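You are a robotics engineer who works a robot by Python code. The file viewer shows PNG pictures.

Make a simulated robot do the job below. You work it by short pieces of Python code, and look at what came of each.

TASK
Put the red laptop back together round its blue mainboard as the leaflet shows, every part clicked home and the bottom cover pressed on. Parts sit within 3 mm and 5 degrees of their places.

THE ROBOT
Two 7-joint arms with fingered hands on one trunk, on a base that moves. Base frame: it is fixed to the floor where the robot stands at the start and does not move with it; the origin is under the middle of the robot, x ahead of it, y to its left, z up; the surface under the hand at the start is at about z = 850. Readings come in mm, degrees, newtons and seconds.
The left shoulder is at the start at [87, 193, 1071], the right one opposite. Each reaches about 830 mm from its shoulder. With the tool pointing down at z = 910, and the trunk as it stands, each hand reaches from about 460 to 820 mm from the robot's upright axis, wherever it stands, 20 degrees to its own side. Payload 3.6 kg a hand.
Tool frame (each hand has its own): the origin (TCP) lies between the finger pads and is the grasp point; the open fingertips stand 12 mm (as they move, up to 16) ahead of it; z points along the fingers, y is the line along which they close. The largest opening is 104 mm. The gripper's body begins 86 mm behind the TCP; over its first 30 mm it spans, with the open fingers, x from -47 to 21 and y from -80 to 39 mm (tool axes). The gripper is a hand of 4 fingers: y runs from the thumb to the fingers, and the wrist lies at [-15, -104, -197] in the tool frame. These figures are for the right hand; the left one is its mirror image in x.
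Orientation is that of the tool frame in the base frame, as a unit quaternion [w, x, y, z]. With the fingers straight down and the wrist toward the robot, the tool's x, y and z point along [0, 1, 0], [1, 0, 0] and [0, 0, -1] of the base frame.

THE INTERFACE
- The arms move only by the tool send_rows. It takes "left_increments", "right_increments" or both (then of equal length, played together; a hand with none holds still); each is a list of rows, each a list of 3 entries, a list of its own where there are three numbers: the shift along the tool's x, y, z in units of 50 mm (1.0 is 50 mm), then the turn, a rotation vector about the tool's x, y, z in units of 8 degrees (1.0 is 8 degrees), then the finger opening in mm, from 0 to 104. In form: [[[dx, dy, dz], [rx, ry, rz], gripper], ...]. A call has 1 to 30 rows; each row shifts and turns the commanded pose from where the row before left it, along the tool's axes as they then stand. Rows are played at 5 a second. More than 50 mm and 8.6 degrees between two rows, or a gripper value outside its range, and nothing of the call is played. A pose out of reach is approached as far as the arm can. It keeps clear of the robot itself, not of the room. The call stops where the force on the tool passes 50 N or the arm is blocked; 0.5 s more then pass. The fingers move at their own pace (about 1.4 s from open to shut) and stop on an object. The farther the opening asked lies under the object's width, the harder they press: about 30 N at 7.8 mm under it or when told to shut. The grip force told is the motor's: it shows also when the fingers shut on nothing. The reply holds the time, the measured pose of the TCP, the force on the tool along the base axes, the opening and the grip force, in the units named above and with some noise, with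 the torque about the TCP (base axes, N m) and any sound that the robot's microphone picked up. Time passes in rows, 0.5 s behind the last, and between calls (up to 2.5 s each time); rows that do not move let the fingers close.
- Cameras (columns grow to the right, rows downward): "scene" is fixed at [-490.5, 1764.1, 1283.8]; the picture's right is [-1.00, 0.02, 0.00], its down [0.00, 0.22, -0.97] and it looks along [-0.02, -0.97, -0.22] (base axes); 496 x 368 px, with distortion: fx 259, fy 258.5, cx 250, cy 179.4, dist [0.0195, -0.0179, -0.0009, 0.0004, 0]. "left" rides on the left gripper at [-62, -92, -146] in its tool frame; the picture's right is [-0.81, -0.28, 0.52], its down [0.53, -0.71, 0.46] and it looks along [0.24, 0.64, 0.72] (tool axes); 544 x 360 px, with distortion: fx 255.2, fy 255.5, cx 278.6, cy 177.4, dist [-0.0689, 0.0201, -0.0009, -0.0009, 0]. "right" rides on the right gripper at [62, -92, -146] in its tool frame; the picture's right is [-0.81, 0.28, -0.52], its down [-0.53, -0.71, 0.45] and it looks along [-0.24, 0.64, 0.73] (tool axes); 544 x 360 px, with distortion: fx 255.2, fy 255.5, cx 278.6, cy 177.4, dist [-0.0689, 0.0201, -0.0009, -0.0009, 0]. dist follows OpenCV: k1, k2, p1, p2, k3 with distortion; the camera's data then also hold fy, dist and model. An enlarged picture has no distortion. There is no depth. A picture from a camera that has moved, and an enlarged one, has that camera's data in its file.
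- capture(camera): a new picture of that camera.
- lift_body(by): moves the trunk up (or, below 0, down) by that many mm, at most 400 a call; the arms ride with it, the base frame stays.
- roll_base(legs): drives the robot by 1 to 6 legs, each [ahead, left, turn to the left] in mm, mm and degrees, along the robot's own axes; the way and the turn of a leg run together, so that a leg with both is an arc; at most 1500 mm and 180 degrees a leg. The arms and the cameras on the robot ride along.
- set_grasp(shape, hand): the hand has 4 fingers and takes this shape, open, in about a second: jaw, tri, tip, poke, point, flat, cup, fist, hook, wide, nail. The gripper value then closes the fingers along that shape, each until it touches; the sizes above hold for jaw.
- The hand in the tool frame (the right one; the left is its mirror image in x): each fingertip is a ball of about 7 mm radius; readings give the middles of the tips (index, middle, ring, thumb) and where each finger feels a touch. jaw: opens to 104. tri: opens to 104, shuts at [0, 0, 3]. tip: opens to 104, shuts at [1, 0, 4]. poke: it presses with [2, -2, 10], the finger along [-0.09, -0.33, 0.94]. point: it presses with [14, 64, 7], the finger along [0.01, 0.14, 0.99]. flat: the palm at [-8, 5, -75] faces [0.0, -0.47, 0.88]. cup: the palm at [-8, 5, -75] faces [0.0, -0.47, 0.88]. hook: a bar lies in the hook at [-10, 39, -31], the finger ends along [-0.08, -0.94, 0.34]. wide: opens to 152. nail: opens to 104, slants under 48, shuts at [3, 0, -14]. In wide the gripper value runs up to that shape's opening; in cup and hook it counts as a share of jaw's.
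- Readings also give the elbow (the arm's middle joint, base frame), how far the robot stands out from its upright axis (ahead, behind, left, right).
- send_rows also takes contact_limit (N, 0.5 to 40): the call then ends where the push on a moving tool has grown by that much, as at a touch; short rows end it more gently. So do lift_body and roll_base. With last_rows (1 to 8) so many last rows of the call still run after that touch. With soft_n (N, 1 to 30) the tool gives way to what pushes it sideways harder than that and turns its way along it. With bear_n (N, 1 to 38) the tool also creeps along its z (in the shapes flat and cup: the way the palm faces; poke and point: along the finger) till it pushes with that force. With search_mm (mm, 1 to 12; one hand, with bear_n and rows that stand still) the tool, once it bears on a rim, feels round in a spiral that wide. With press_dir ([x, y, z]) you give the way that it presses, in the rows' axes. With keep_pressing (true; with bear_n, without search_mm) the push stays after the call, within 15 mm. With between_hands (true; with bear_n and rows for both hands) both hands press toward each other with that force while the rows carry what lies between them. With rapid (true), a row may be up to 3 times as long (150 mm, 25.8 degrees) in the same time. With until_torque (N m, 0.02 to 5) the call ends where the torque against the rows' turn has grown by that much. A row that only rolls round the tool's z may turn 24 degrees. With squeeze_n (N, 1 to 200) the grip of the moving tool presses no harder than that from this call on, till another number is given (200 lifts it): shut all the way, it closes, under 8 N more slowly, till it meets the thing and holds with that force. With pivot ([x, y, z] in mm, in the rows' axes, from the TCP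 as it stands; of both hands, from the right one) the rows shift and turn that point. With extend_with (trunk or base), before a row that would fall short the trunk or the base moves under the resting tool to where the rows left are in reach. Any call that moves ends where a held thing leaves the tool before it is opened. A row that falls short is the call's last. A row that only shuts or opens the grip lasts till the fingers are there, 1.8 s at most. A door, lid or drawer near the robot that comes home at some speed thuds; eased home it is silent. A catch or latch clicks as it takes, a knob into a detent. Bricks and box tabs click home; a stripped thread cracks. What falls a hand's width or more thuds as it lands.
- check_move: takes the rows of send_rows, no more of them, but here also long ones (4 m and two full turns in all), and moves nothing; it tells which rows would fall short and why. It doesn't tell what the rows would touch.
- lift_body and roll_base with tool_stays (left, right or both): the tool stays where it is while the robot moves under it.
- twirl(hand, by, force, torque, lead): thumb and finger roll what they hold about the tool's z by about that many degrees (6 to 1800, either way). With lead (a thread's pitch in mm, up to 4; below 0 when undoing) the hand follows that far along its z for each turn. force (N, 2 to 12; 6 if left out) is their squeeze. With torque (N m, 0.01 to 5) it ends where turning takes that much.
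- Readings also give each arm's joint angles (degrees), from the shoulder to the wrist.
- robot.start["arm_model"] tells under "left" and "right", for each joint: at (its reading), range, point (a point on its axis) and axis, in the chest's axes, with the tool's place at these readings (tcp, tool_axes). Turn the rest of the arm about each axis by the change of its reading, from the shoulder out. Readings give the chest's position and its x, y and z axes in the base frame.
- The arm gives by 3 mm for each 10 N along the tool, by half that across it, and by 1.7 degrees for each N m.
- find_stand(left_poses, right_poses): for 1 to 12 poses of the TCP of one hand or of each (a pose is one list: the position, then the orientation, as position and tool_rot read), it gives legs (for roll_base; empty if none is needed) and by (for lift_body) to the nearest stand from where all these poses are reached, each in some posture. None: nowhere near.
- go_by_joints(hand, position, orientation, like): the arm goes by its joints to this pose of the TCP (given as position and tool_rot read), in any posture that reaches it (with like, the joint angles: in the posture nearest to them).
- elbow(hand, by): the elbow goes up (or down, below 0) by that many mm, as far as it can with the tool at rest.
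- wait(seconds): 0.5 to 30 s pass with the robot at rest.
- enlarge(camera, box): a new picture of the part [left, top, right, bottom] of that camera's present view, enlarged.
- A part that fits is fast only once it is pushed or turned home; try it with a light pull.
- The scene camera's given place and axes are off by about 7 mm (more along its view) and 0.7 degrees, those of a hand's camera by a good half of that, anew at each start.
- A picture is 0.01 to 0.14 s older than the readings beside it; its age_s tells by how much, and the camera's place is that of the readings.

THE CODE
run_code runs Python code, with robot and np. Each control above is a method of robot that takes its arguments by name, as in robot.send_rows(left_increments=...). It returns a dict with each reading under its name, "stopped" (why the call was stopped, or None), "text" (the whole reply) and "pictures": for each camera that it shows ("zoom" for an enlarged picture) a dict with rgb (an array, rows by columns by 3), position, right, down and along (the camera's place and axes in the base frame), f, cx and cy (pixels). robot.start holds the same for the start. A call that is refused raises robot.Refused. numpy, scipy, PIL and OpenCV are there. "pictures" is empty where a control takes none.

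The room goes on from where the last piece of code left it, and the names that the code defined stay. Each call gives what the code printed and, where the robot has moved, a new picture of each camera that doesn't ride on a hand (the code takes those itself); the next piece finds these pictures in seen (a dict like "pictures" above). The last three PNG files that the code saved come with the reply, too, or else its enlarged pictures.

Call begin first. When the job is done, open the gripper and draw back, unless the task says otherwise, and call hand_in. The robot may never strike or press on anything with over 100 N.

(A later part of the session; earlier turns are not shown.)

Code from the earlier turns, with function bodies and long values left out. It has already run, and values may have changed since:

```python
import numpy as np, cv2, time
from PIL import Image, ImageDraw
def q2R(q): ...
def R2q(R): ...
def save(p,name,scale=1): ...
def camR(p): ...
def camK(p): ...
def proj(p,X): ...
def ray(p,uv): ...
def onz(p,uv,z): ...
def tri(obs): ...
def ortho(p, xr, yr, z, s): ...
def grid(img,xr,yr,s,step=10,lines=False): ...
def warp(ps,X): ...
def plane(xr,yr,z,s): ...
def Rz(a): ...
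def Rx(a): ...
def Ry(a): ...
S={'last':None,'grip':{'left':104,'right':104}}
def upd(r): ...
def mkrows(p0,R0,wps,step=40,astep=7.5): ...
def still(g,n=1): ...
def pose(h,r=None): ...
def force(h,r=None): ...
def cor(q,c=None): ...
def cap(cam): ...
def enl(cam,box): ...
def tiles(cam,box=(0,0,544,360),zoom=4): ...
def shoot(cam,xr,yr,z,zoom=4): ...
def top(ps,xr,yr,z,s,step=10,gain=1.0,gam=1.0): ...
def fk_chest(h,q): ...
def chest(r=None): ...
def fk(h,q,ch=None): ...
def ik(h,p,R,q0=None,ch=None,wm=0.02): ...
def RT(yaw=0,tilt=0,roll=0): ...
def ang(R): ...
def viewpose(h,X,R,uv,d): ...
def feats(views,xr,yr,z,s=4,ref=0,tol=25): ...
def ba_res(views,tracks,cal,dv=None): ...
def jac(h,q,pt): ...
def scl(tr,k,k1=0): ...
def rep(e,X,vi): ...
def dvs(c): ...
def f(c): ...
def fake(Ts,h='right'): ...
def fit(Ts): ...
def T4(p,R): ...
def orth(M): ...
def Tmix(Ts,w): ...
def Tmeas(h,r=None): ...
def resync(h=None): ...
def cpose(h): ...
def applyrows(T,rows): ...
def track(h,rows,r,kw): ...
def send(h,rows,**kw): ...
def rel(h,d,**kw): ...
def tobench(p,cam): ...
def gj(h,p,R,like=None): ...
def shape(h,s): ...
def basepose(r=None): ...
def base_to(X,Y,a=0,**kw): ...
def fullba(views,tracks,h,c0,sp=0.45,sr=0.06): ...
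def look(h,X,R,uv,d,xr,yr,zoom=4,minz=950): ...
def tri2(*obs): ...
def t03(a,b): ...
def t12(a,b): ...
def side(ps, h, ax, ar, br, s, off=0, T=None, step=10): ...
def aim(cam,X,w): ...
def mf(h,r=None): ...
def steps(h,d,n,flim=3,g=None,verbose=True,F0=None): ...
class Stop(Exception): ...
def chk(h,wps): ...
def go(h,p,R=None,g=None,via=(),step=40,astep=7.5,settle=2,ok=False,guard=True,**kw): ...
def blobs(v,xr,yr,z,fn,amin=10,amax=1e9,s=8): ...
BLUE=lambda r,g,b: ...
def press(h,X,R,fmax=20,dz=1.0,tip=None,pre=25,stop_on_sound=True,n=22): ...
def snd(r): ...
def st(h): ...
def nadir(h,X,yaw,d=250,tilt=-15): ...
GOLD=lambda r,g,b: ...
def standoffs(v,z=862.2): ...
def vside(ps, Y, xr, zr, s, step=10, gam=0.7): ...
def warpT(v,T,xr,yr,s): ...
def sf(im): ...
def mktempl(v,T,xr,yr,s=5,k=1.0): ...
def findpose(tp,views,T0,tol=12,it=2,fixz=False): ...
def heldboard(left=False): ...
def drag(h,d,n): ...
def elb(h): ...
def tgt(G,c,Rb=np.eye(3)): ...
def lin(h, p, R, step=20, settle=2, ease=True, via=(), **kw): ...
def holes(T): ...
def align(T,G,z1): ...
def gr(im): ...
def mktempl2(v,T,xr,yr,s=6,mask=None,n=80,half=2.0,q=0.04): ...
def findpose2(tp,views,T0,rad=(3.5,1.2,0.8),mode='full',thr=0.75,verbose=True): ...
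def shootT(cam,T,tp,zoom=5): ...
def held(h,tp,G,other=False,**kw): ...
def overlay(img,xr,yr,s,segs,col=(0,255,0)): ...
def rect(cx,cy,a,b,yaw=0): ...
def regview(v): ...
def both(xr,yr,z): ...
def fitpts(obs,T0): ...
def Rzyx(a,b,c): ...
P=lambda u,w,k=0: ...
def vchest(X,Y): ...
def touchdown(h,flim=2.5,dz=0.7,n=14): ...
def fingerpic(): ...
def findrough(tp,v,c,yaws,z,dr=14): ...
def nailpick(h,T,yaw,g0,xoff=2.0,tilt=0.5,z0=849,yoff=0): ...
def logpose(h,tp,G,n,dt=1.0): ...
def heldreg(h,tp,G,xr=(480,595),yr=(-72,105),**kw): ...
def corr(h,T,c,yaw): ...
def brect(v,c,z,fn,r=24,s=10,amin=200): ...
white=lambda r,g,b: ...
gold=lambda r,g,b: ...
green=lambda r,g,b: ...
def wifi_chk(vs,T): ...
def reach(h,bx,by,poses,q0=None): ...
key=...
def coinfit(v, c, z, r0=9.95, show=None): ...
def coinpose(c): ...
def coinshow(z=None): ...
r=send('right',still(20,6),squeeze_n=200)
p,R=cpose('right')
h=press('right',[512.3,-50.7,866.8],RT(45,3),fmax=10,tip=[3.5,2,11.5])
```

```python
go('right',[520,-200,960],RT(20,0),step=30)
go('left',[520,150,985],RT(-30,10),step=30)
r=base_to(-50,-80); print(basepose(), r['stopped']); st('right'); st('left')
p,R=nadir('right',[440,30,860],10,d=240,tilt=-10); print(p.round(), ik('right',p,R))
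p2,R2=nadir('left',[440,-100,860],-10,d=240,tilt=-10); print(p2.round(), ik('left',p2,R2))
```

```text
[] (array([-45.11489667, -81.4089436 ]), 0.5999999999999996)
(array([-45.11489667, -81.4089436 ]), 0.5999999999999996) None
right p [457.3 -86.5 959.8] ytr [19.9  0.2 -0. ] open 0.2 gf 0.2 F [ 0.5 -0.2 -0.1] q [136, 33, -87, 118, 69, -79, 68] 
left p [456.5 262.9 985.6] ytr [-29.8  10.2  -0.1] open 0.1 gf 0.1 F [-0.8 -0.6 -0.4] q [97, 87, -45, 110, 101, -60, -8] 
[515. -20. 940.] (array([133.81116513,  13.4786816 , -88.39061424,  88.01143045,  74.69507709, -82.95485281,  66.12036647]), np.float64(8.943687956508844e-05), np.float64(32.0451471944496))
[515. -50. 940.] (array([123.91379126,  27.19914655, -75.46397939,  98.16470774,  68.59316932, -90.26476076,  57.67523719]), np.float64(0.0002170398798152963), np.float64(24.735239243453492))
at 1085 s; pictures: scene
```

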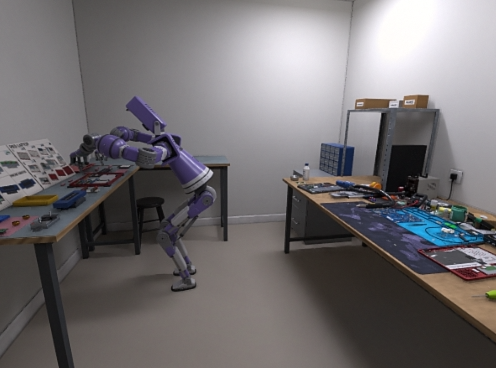

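```python
go('right',[510,-30,950],RT(10,-10),step=30)
go('left',[480,215,975],RT(-45,10),step=30)
VD=[regview(shoot('right',(372,590),(-70,115),862,4)),regview(shoot('left',(372,590),(-70,115),862,4))]
Image.fromarray(top(VD[0],(368,495),(-40,118),864.8,8,gam=0.75)).save('a.png')
Image.fromarray(top(VD[1],(368,495),(-40,118),864.8,8,gam=0.75)).save('b.png')
```

```text
matches [230] rms 0.057 pos [534.4   14.98 861.24] ypr [-0.01  0.05  0.05] camshift [ 0.  0. -0.]
  matches [33] rms 0.06 pos [533.06  15.94 863.  ] ypr [-0.11 -0.09 -0.06] camshift [-0. -0. -0.]
at 1087 s; pictures: scene, a.png, b.png
```

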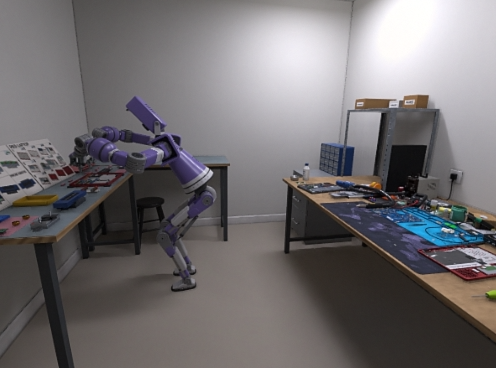

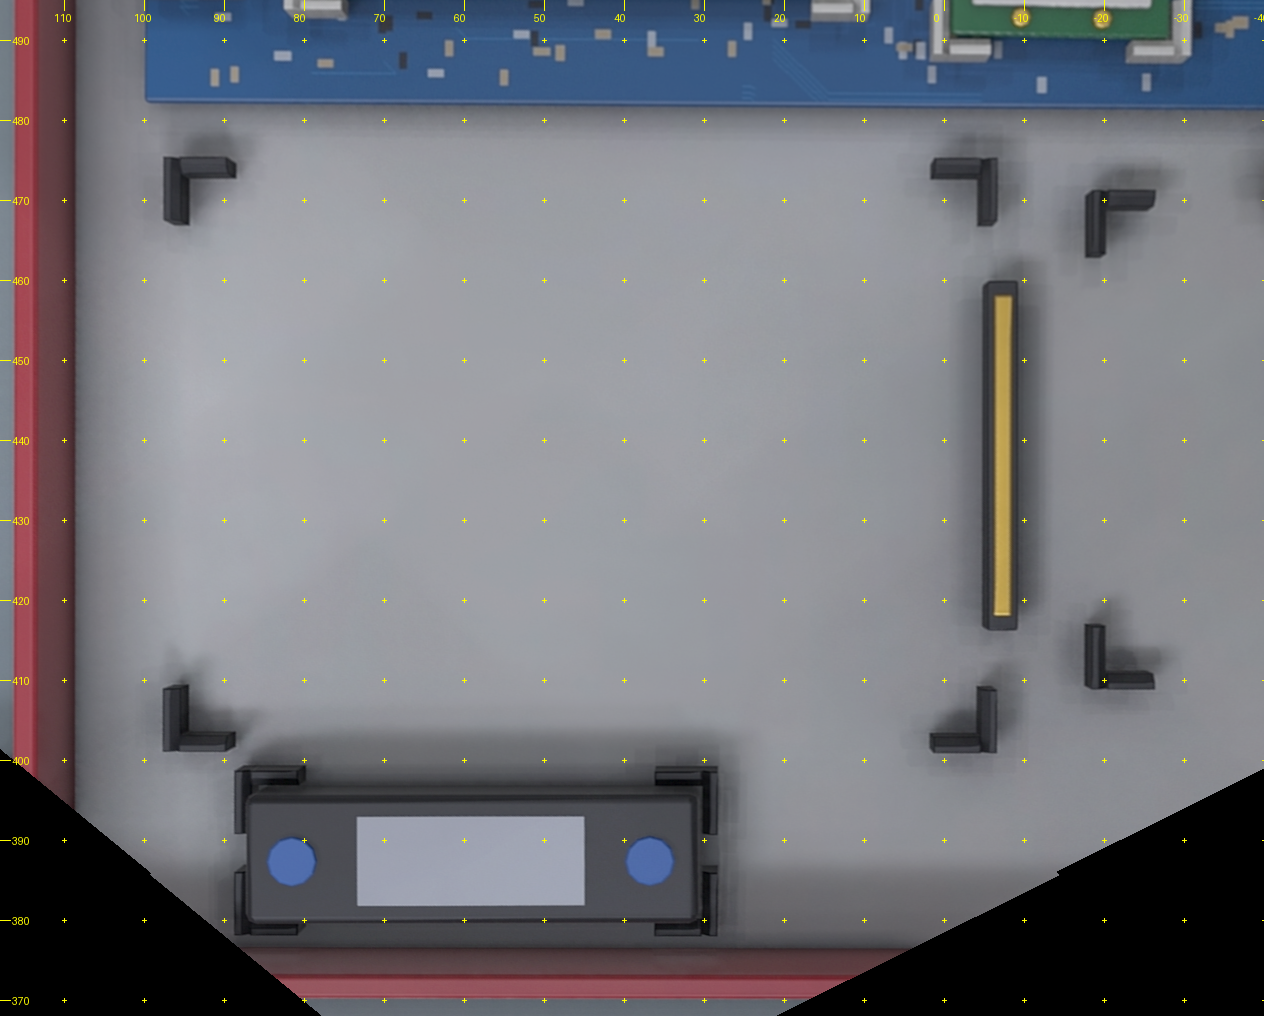

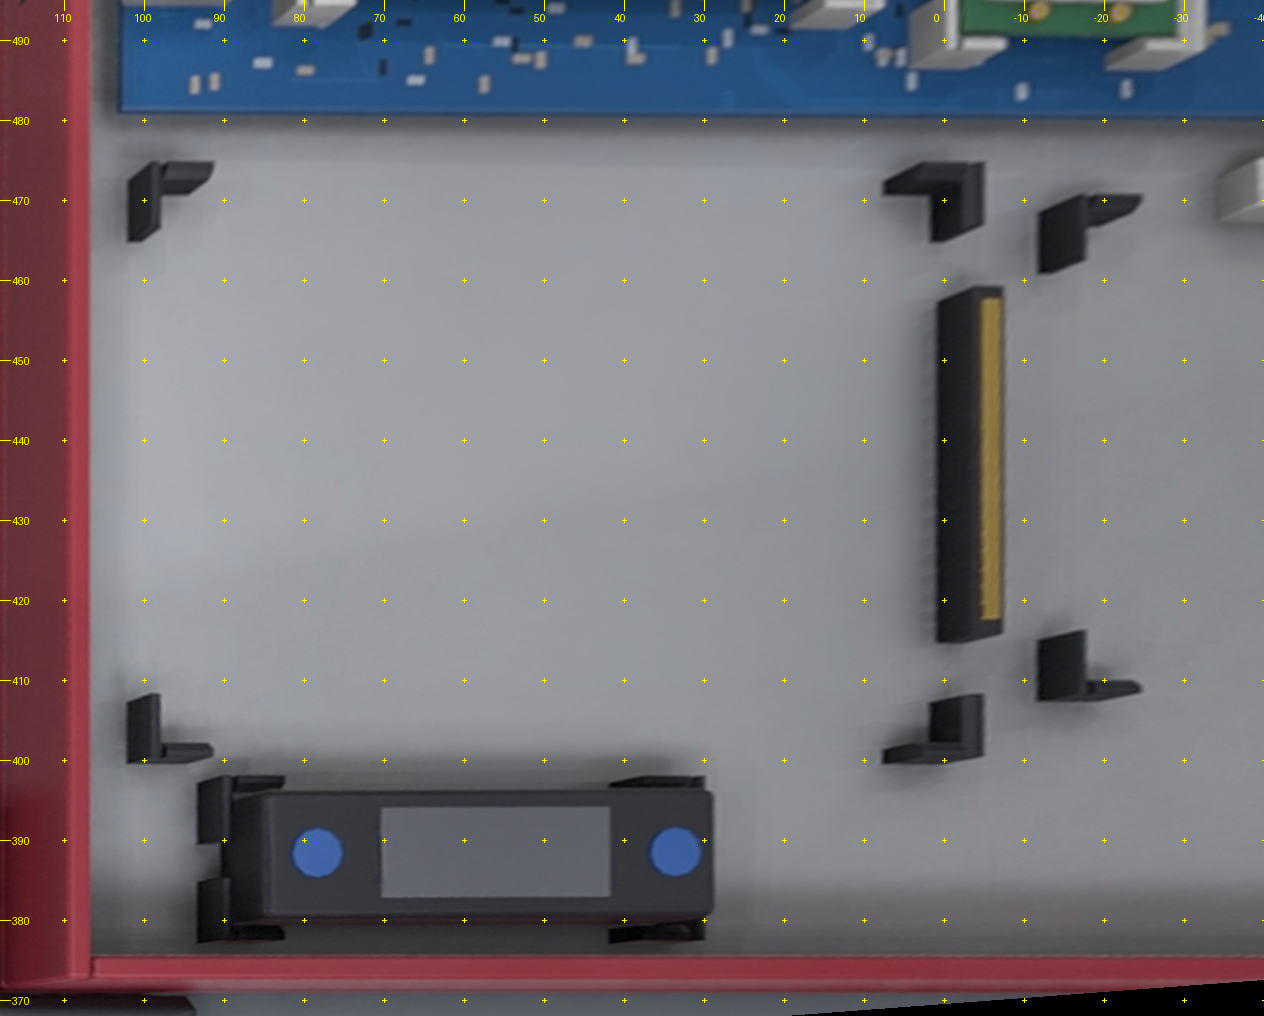

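```python
def dark(r,g,b): return (r<75)&(g<75)&(b<80)
print(cor(VD[0][0])['position'].round(), cor(VD[1][0])['position'].round())
print('bar', tri2((VD[0],[458,-7.3,864.8]),(VD[1],[457.7,-5.9,864.8])))
print('br', tri2((VD[0],[475.3,-6.6,864.8]),(VD[1],[474.7,-5.1,864.8])), tri2((VD[0],[401.1,-6.5,864.8]),(VD[1],[400.5,-4.9,864.8])))
print('spk', tri2((VD[0],[387.4,36.8,864.8]),(VD[1],[388.6,33.6,864.8])))
go('right',[510,-160,955],RT(10,-10),step=30)
go('left',[500,70,985],RT(-55,10),step=30)
VB=[regview(shoot('right',(372,590),(-210,105),862,4)),regview(shoot('left',(372,590),(-210,105),862,4))]
Image.fromarray(top(VB[0],(368,500),(-212,0),863.5,7,gam=0.75)).save('a.png')
Image.fromarray(top(VB[1],(368,500),(-212,0),863.5,7,gam=0.75)).save('b.png')
print(cor(VB[0][0])['position'].round(), cor(VB[1][0])['position'].round())
```

```text
[ 433.   28. 1103.] [ 353.  253. 1105.]
bar (array([458.2,  -7.5, 863.4]), np.float64(0.1))
br (array([475.6,  -6.8, 863.2]), np.float64(0.03)) (array([400.9,  -6.8, 863.1]), np.float64(0.01))
spk (array([388.1,  36.7, 868.2]), np.float64(0.02))
  matches [149] rms 0.049 pos [533.3   16.18 861.58] ypr [-0.06 -0.07  0.09] camshift [ 0.  0. -0.]
  matches [91] rms 0.072 pos [533.15  15.53 863.27] ypr [-0.11  0.01 -0.17] camshift [ 0. -0.  0.]
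[ 434. -104. 1108.] [ 381.  127. 1116.]
at 1090 s; pictures: scene, a.png, b.png
```

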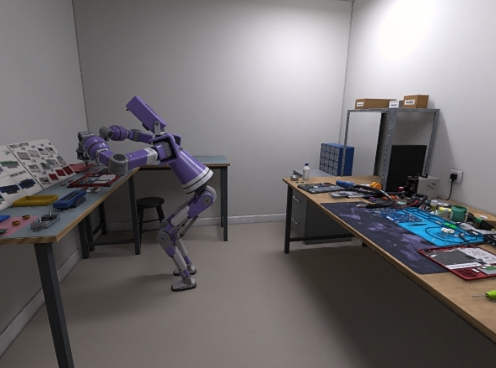

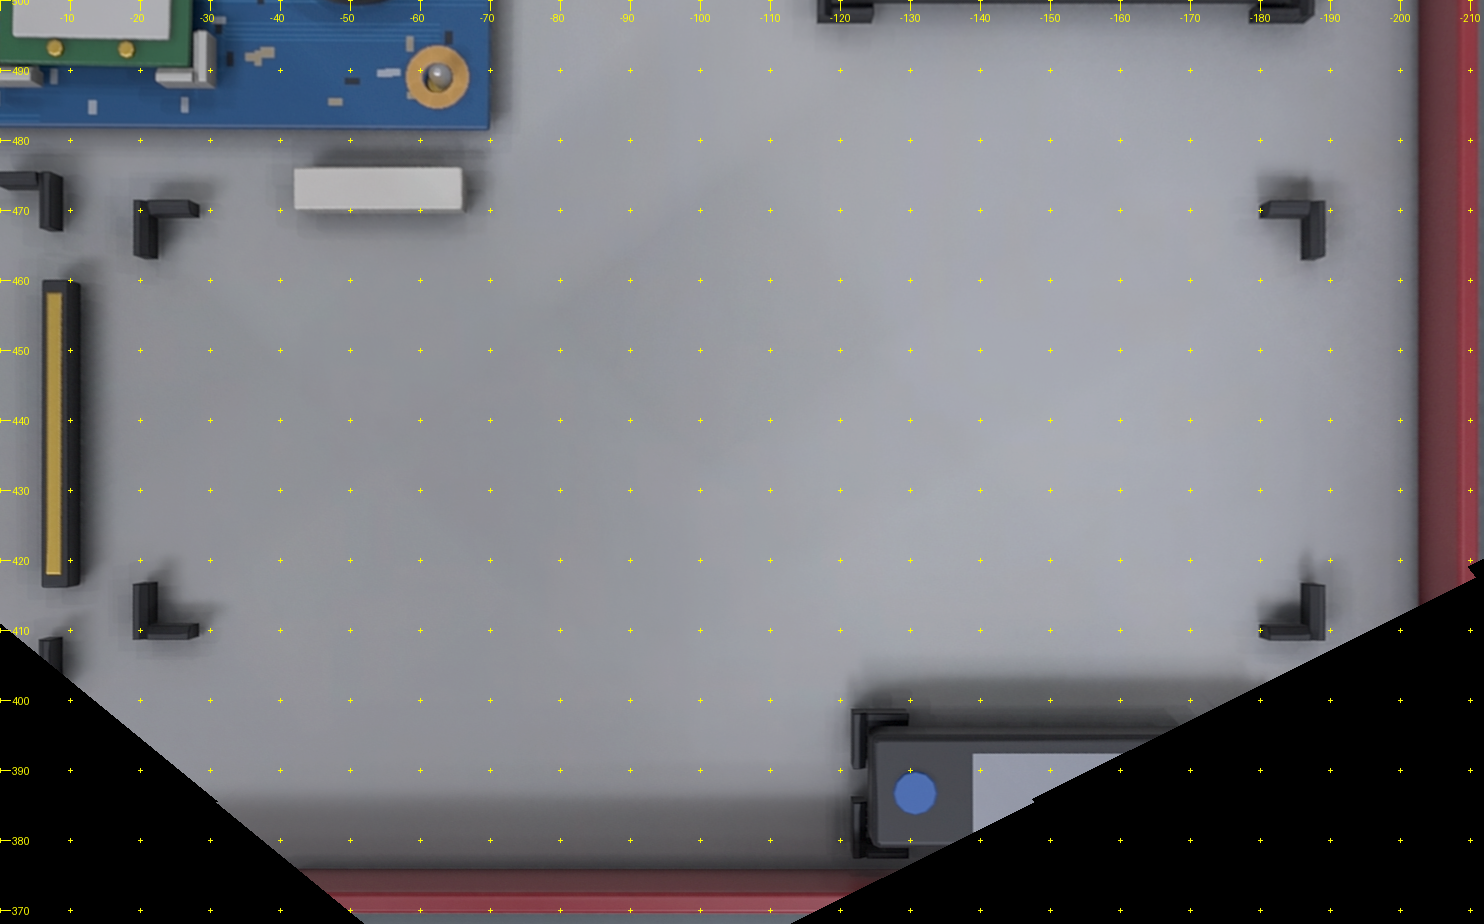

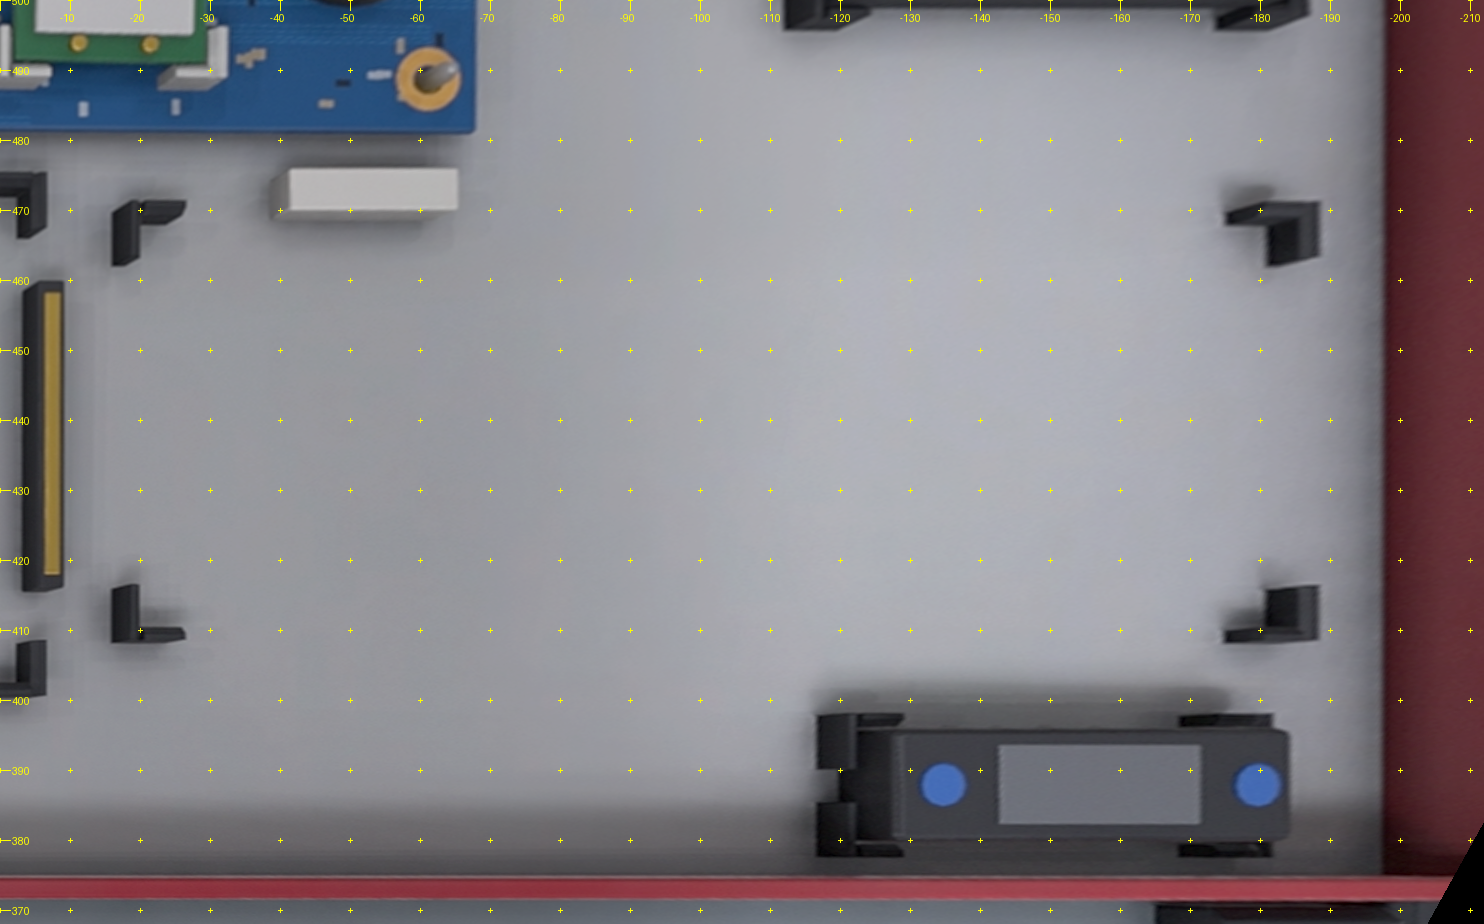

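```python
SD=np.array([438.25,45.6]); SB=np.array([440.1,-104.15])
ps=[([480,-350,930],RT(45)),([458,-498,900],RT(90)),([458,-498,866],RT(90)),([450,-300,900],RT(45)),([440,-100,900],RT(10)),([438,19.5,870],RT(0))]
for bx in (-90,-60,-30):
    for by in (0,-80,-150,-220,-290):
        print(bx,by,reach('right',bx,by,ps))
```

```text
-90 0  45/ 84    5/ 11!   8/ 11!  44/ 99   22/121   32/111 
-90 -80  47/ 94   19/ 44   23/ 44   27/107   27/116   29/ 99 
-90 -150  43/100   23/ 63   27/ 63   33/110   30/108   18/ 85 
-90 -220  41/102   28/ 75   31/ 75   33/110   24/ 97    4/ 66 
-90 -290  41/102   35/ 82   38/ 83   35/108   17/ 83    0/ 61!
-60 0  45/ 91    1/ 11    5/ 11   37/106   16/127   26/117 
-60 -80  41/102   21/ 57   25/ 58   29/114   21/122   28/105 
-60 -150  36/107   24/ 74   28/ 74   26/117   24/114   18/ 91 
-60 -220  33/110   31/ 84   35/ 84   25/118   25/103    4/ 73 
-60 -290  34/109   37/ 91   41/ 91   28/115   17/ 89    0/ 66!
-30 0  42/ 98   13/ 40   16/ 41   24/113    9/134   20/123 
-30 -80  34/109   22/ 68   26/ 68   22/121   15/128   24/110 
-30 -150  29/114   26/ 82   30/ 82   19/124   23/120   17/ 97 
-30 -220  26/117   33/ 93   37/ 93   18/125   24/109    4/ 79 
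-30 -290  27/116   39/ 99   43/100   21/122   17/ 95    0/ 72!
at 1090 s; pictures: none, as the robot has not moved
```

```python
r=base_to(-45,-130); print(basepose(), r['stopped'])
shape('right','tri')
go('right',[470,-520,960],RT(80,0),g=86,via=[([490,-350,965],RT(45,0))],step=30); st('right'); print(elb('right').round())
r=send('right',still(86,2)); print([k for k in r if 'tip' in k], r[key])
go('left',[480,-270,990],RT(-60,15),step=30); st('left')
v1=shoot('right',(372,492),(-545,-450),865,4); v2=shoot('left',(372,492),(-545,-450),865,5)
Image.fromarray(np.hstack([top(v1,(372,492),(-545,-450),865,7,10),top(v2,(372,492),(-545,-450),865,7,10)])).save('a.png')
save(cap('right'),'b.png',2); save(cap('left'),'c.png',2)
```

```text
[] (array([ -44.88120981, -128.23196562]), 0.5)
(array([ -44.88120981, -128.23196562]), 0.5) None
[] 94.0 [[8.7, 55.3, 3.3], [-8.8, 53.0, 3.8], [-25.1, -6.4, -54.4], [0.8, -56.8, 1.9]]
right p [ 468.8 -519.5  960.4] ytr [80.1  0.2 -0.1] open 85.7 gf 0.1 F [ 0.  -0.5 -0.2] q [125, 68, -75, 70, 122, -95, -72] 
[ 185. -598. 1088.]
['left_fingertips', 'right_fingertips'] [[7.9, 49.1, 4.0], [-9.2, 50.3, 4.0], [-25.0, -7.0, -54.5], [-0.1, -51.1, 2.6]]
left p [ 480.9 -269.1  991.2] ytr [-59.9  15.2  -0.1] open 0.1 gf 0.0 F [ 0.2 -0.3  0.1] q [114, 16, -63, 100, 66, -66, 20]
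at 1099 s; pictures: scene, a.png, b.png, c.png
```

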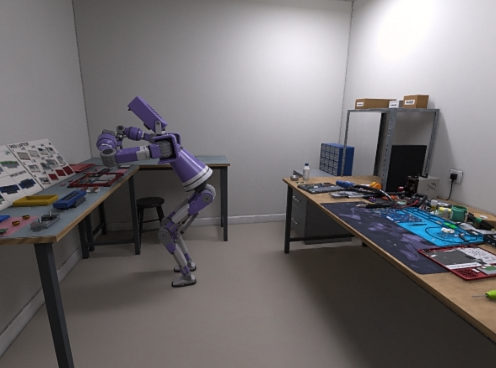

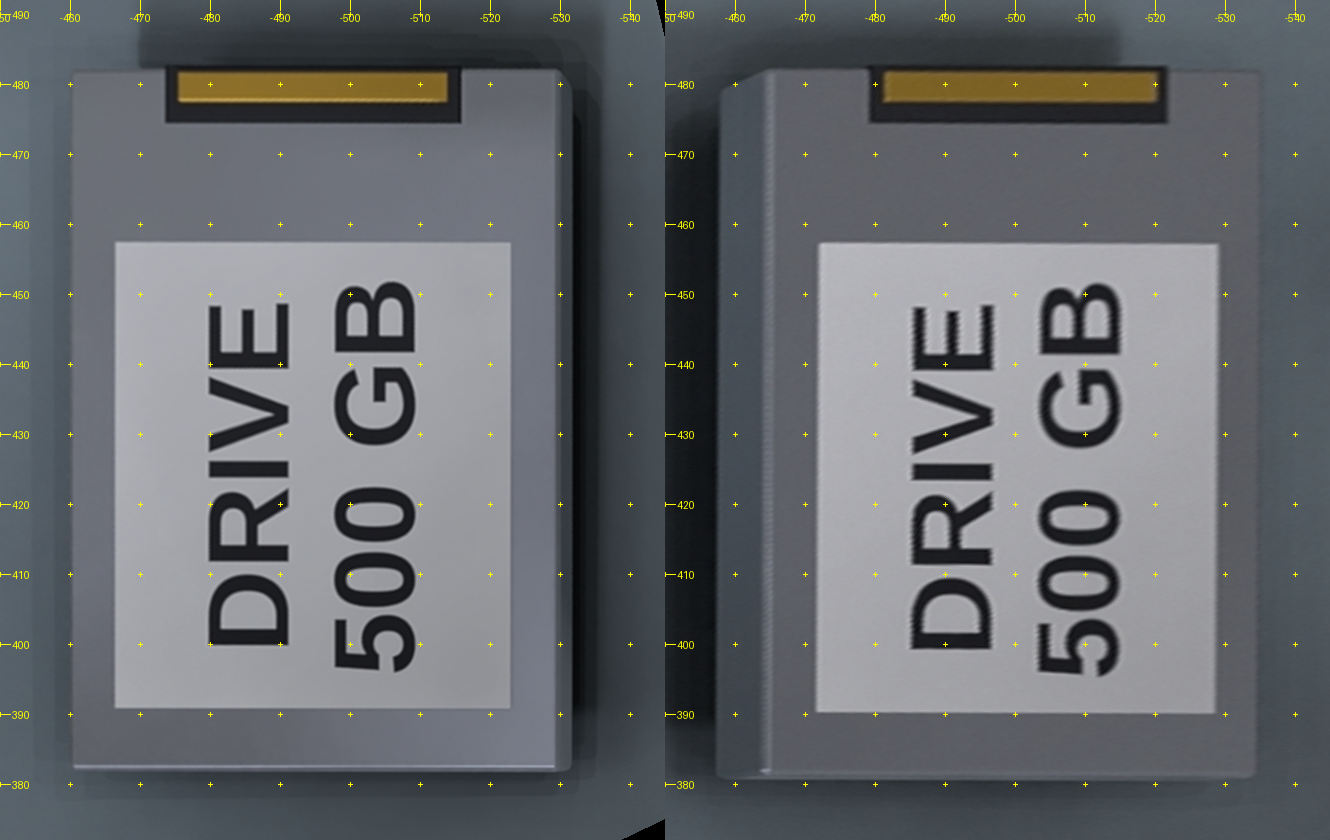

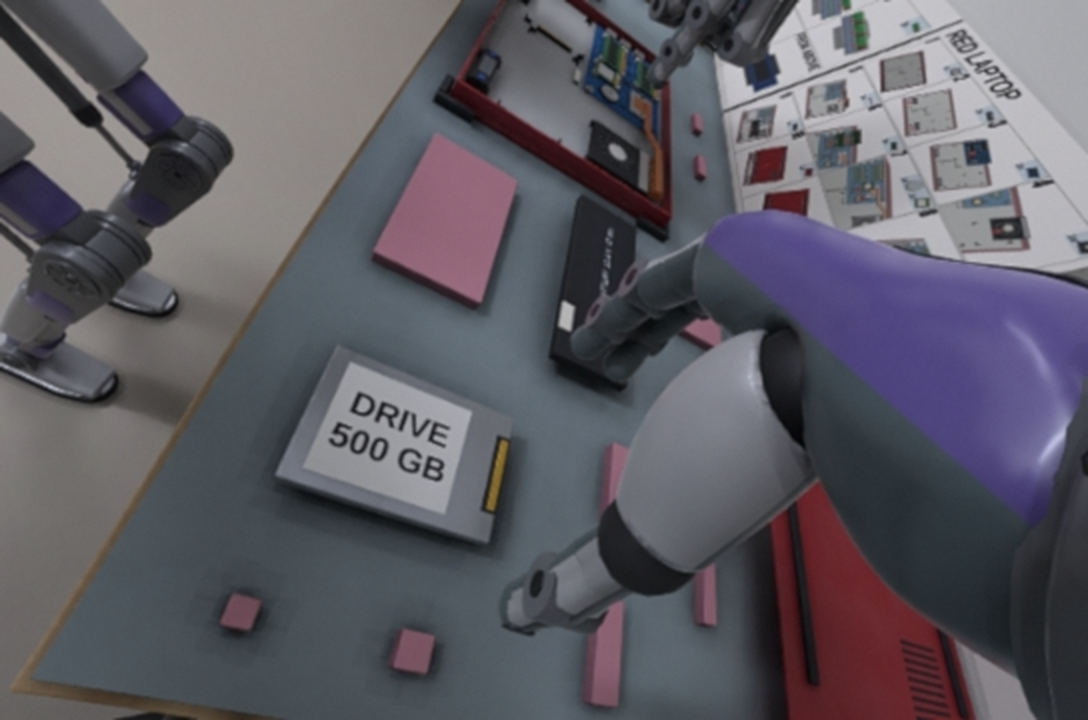

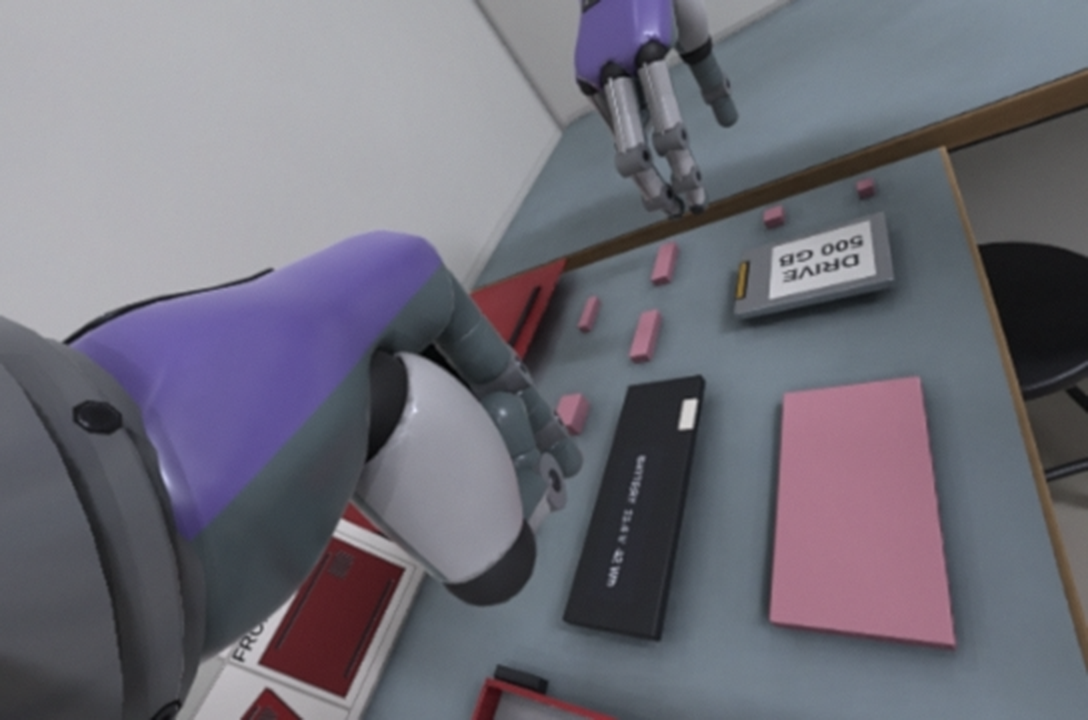

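```python
pr=[([457.6,-466.3],[457.4,-471.9]),([457.6,-522.9],[457.2,-529.0]),([391.0,-522.9],[390.2,-528.6]),([391.0,-466.3],[390.4,-471.5]),([482.1,-529.4],[481.9,-535.4]),([382.4,-529.3],[381.0,-534.5]),([482.0,-460.2],[482.1,-465.0]),([382.4,-460.3],[381.5,-464.6])]
for a,b in pr: print(tri2((v1,a+[865]),(v2,b+[865])))
Image.fromarray(np.hstack([top(v1,(372,492),(-545,-450),868.5,7,10),top(v2,(372,492),(-545,-450),868.5,7,10)])).save('a.png')
```

```text
(array([ 456.4, -468.2,  868.3]), np.float64(0.24))
(array([ 456.1, -524.1,  868.7]), np.float64(0.35))
(array([ 390.4, -524. ,  868.4]), np.float64(0.57))
(array([ 390.5, -468. ,  868. ]), np.float64(0.46))
(array([ 480.4, -530.5,  868.6]), np.float64(0.23))
(array([ 381.6, -530.2,  868. ]), np.float64(0.86))
(array([ 480.8, -461.9,  867.8]), np.float64(0.07))
(array([ 381.9, -461.8,  867.5]), np.float64(0.58))
at 1099 s; pictures: a.png
```

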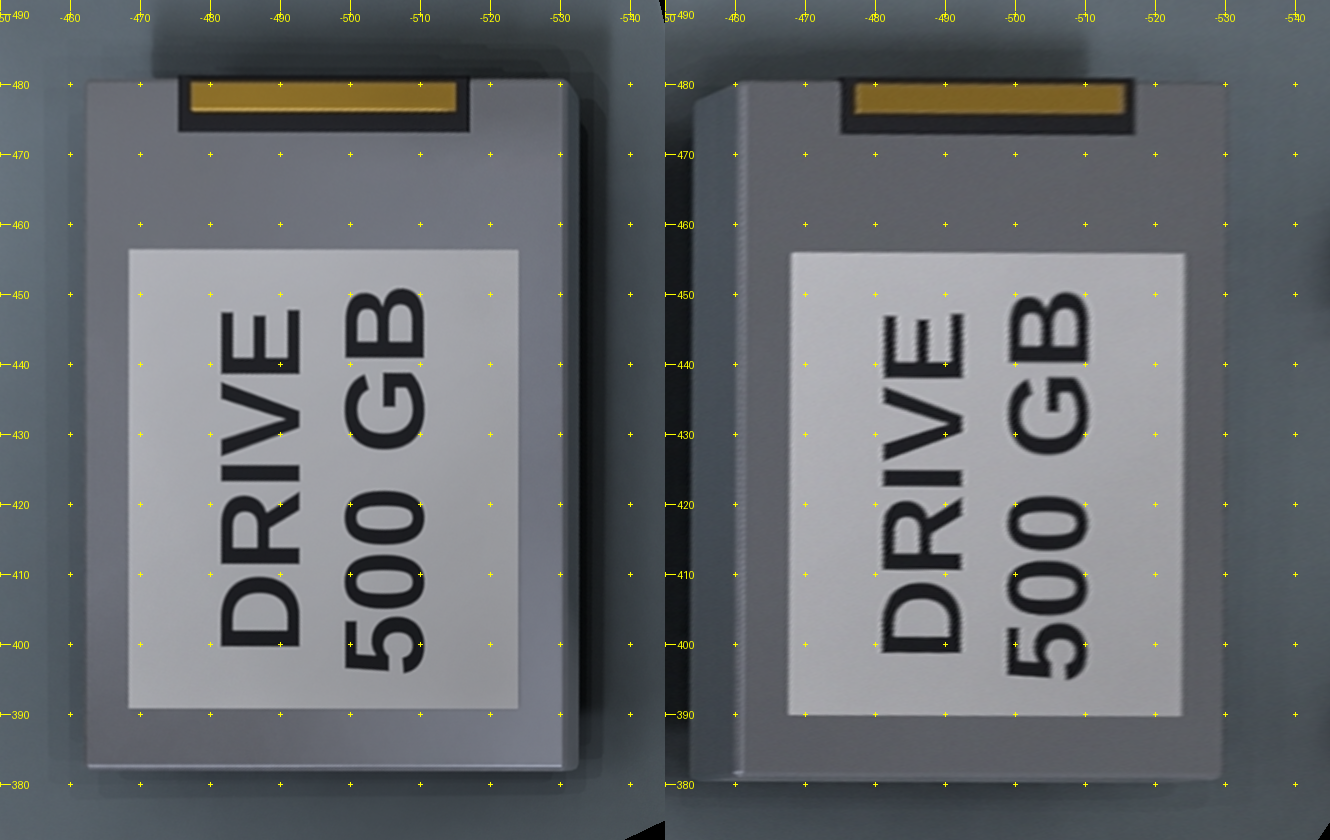

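```python
TD0=T4([431.55,-496.2,868.3],Rz(90))
def dmask(*a): return None
TDr=mktempl2(v1,TD0,(-31,31),(-52,44),s=6,n=90)
print(len(TDr['pts'])); T=findpose2(TDr,[v1,v2],TD0)
R=RT(90,0.9)
go('right',[457.5,-496.2,905],R,g=84,step=20); go('right',[457.5,-496.2,882],R,step=10,settle=4); st('right')
v=shootT('right',TD0,TDr,4); v2=shootT('left',TD0,TDr,5); T=findpose2(TDr,[v,v2],TD0)
print(np.mean([send('right',still(84,1))[key] for i in range(4)],0).round(1))
save(aim('left',[450,-496,870],160),'a.png',2); save(cap('right'),'b.png',2)
```

```text
79
  n [78] rms 0.033 pos [ 430.37 -494.09  870.03] ypr [89.84  0.08 -0.1 ] camshift [ 0. -0. -0.]
right p [ 457.6 -496.6  881.8] ytr [89.7  0.8 -0.1] open 83.5 gf 0.0 F [ 0.2  0.1 -0.1] q [114, 69, -76, 75, 123, -90, -83] 
  n [70] rms 0.022 pos [ 430.39 -493.99  869.9 ] ypr [89.87  0.04 -0.1 ] camshift [ 0.  0. -0.]
[[  8.2  49.2   3.8]
 [ -8.7  49.2   2.7]
 [-25.   -7.  -54.5]
 [ -0.1 -49.9   3.6]]
at 1103 s; pictures: scene, a.png, b.png
```

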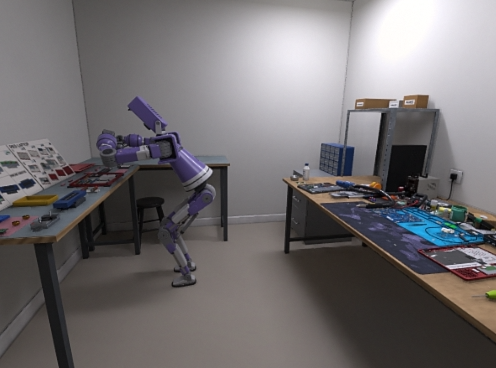

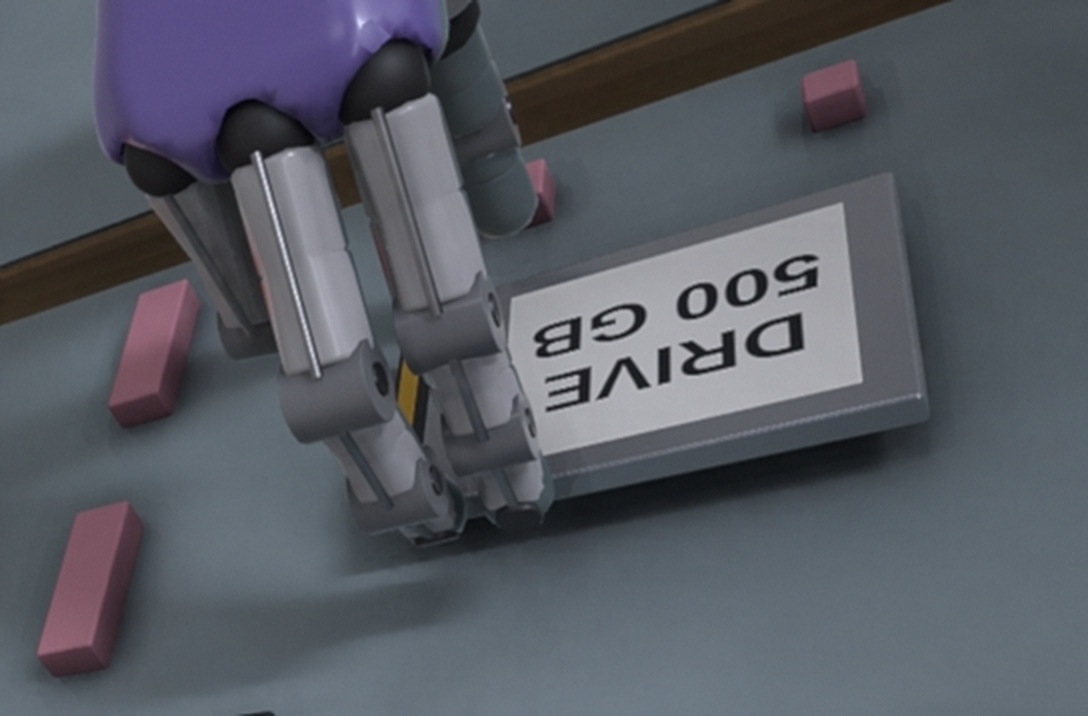

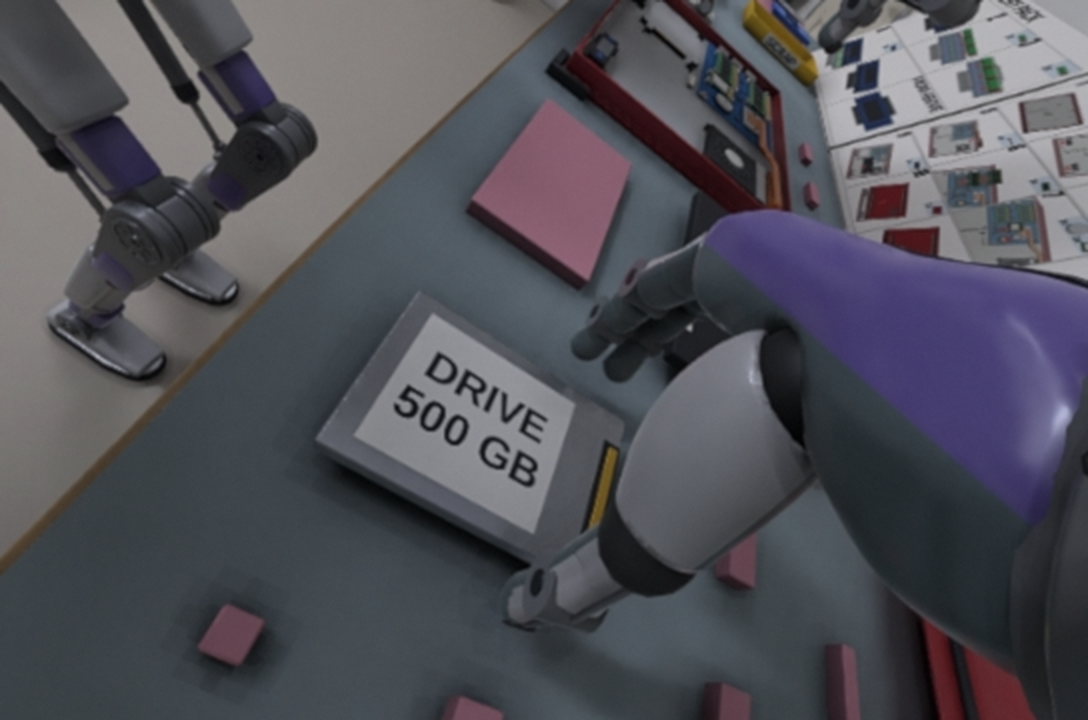

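```python
for vv in (v1,v,v2):
    print(len(vv)); T=findpose2(TDr,[vv],TD0)
import dis
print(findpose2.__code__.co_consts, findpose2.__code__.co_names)
Image.fromarray(np.hstack([TDr['im'],warpT(v,TD0,(-37,37),(-58,50),6)[:TDr['im'].shape[0]] if False else TDr['im']])).save('a.png')
```

```text
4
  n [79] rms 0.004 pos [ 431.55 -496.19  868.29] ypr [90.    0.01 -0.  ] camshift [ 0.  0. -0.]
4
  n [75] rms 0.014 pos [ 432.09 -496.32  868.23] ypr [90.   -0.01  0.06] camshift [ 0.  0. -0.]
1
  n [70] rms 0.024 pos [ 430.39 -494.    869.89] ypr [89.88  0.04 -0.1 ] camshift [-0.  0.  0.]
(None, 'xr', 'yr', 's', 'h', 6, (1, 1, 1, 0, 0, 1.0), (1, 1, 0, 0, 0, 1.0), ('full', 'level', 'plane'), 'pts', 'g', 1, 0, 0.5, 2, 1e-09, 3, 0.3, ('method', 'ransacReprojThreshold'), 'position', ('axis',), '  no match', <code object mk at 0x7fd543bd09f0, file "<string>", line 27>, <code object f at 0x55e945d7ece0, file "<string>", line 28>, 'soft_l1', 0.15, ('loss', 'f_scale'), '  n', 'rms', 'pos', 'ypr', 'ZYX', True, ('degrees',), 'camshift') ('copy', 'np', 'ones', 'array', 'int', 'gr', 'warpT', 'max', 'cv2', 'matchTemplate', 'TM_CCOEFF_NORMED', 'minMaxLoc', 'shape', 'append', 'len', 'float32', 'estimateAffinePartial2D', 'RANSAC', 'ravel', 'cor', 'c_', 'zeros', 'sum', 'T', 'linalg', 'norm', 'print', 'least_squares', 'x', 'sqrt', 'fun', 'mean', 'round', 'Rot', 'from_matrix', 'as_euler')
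at 1103 s; pictures: a.png
```

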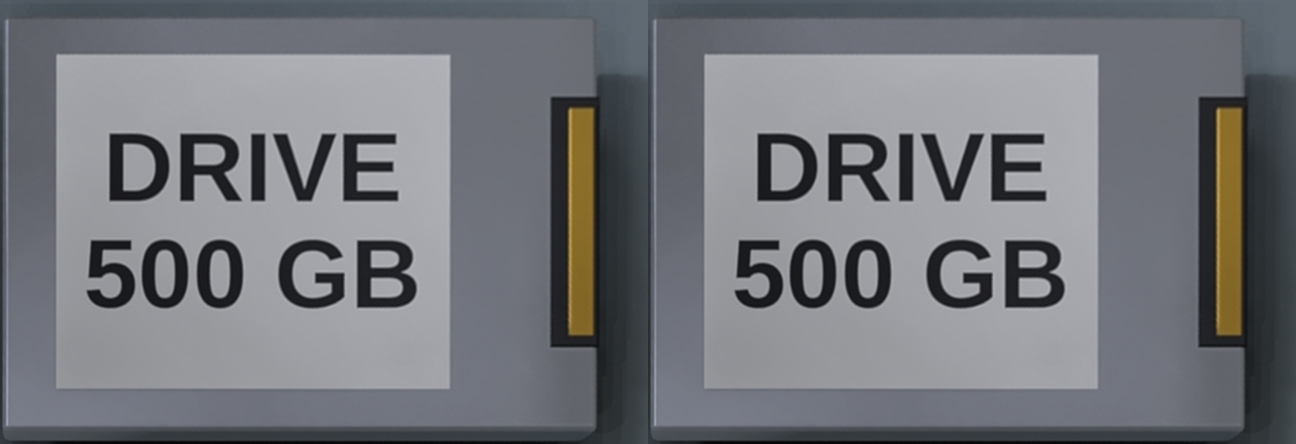

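```python
R=RT(90,0.3)
go('right',[458,-496.3,869.3],R,step=5,settle=4); st('right')
F0=mf('right',send('right',still(84,5)))
r=send('right',still(74,4)); S['grip']['right']=74; st('right')
r=send('right',still(0,8),squeeze_n=14); S['grip']['right']=0; st('right'); print(r[key])
v=shootT('right',TD0,TDr,4); T=findpose2(TDr,[v],TD0); GD=np.linalg.inv(v[0]['T'])@T
p,R=cpose('right')
r=go('right',p+[0,0,4],R,step=2,ok=True,settle=4); st('right'); print(r['stopped'], (mf('right')-F0).round(2))
GD=logpose('right',TDr,GD,3)
save(aim('left',[450,-496,870],160),'a.png',2)
```

```text
right p [ 455.7 -497.   870.6] ytr [90.   0.2  0.1] open 83.5 gf 0.1 F [0.2 0.2 0.2] q [113, 69, -76, 75, 122, -88, -84] 
right p [ 455.7 -497.   870.7] ytr [90.   0.5  0.1] open 73.9 gf 0.0 F [ 0.  -0.1 -0. ] q [113, 69, -76, 75, 122, -88, -84] 
right p [ 455.7 -497.   870.8] ytr [89.7  0.4  0.2] open 64.7 gf 13.7 F [0.1 0.  0.1] q [113, 69, -76, 75, 122, -88, -84] [[9.4, 35.4, 3.6], [-8.7, 35.2, 3.6], None, [-0.3, -35.1, 2.9]]
[[8.4, 40.0, 3.6], [-8.5, 40.5, 3.5], [-24.5, -5.0, -65.8], [-0.3, -39.9, 3.4]]
  n [73] rms 0.013 pos [ 431.33 -496.71  868.43] ypr [89.71  0.04  0.06] camshift [-0. -0.  0.]
right p [ 456.7 -495.3  873. ] ytr [90.   0.3 -0. ] open 64.8 gf 13.7 F [-0.1 -0.2 -0.9] q [113, 69, -76, 75, 122, -89, -83] [[9.1, 35.0, 4.1], [-7.8, 35.2, 4.1], None, [1.0, -34.9, 2.8]]
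None [-0.06 -0.14 -1.24]
1110.5 [25.8 -0.1  3. ] [-0.1  0.3 -2.4] 64.8 13.7 [[9.1, 35.0, 4.1], [-7.8, 35.2, 4.1], None, [1.0, -34.9, 2.8]]
1111.5 [25.7 -0.1  3. ] [-0.1  0.3 -2.4] 64.8 13.8 [[9.3, 33.8, 4.3], [-7.8, 33.8, 3.9], None, [0.3, -34.7, 3.4]]
1112.5 [25.7 -0.1  3. ] [-0.1  0.3 -2.4] 64.8 13.9 [[9.4, 34.7, 3.7], [-7.9, 35.6, 3.8], None, [0.0, -34.2, 2.8]]
at 1114 s; pictures: scene, a.png
```

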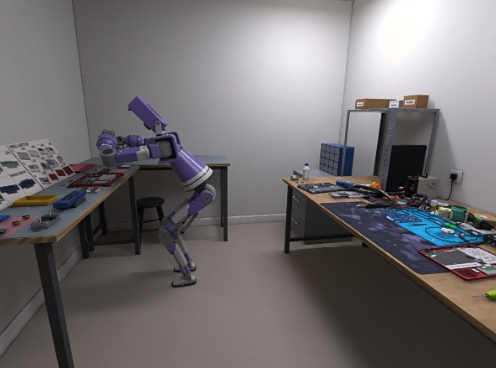

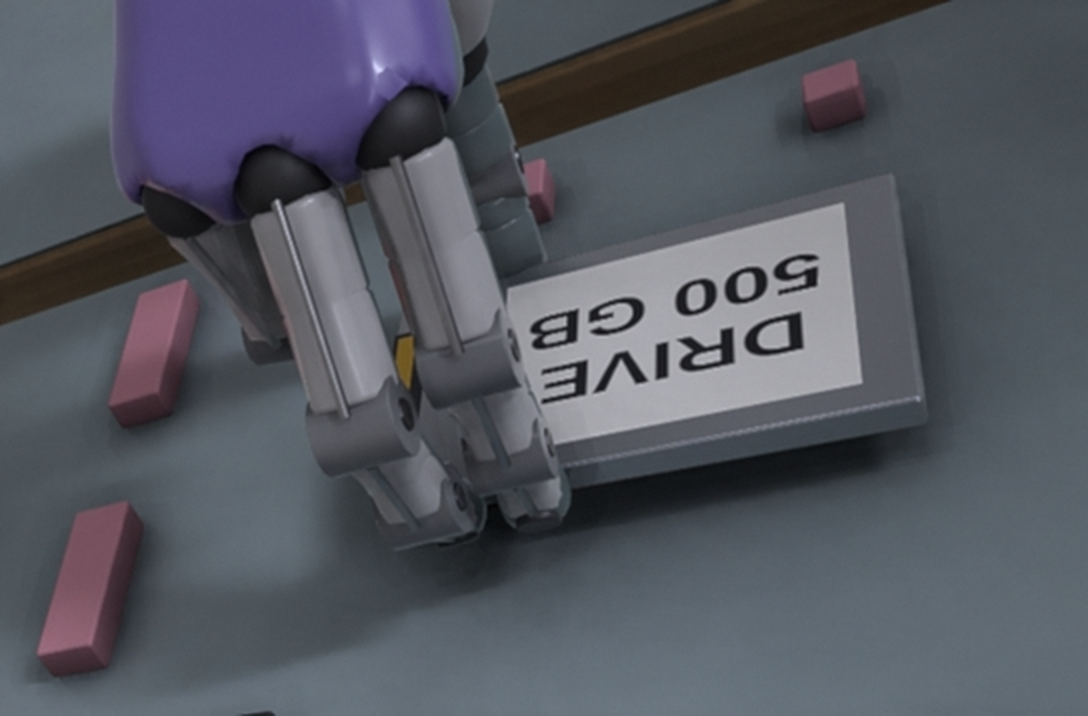

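```python
p,R=cpose('right')
r=go('right',p+[0,0,4],R,step=1.5,ok=True,settle=4); st('right'); print(r['stopped'], (mf('right')-F0).round(2))
GD=logpose('right',TDr,GD,2)
save(aim('left',[450,-496,870],160),'a.png',2)
```

```text
right p [ 457.7 -497.7  876.2] ytr [90.   0.3 -0. ] open 64.9 gf 14.5 F [-0.2 -0.  -1.1] q [113, 69, -75, 75, 122, -89, -83] [[9.5, 35.5, 3.9], [-7.8, 34.6, 4.0], None, [0.3, -34.3, 3.3]]
None [-0.13  0.05 -1.47]
1115.2 [25.7 -0.1  3.1] [-0.1  0.3 -2.5] 64.9 14.5 [[9.5, 35.5, 3.9], [-7.8, 34.6, 4.0], None, [0.3, -34.3, 3.3]]
1116.2 [26.1  0.1  3.5] [-0.8  0.2 -3.5] 65.2 13.9 [[8.9, 35.9, 4.8], [-9.2, 35.3, 3.8], None, [1.1, -34.9, 3.0]]
at 1117 s; pictures: scene, a.png
```

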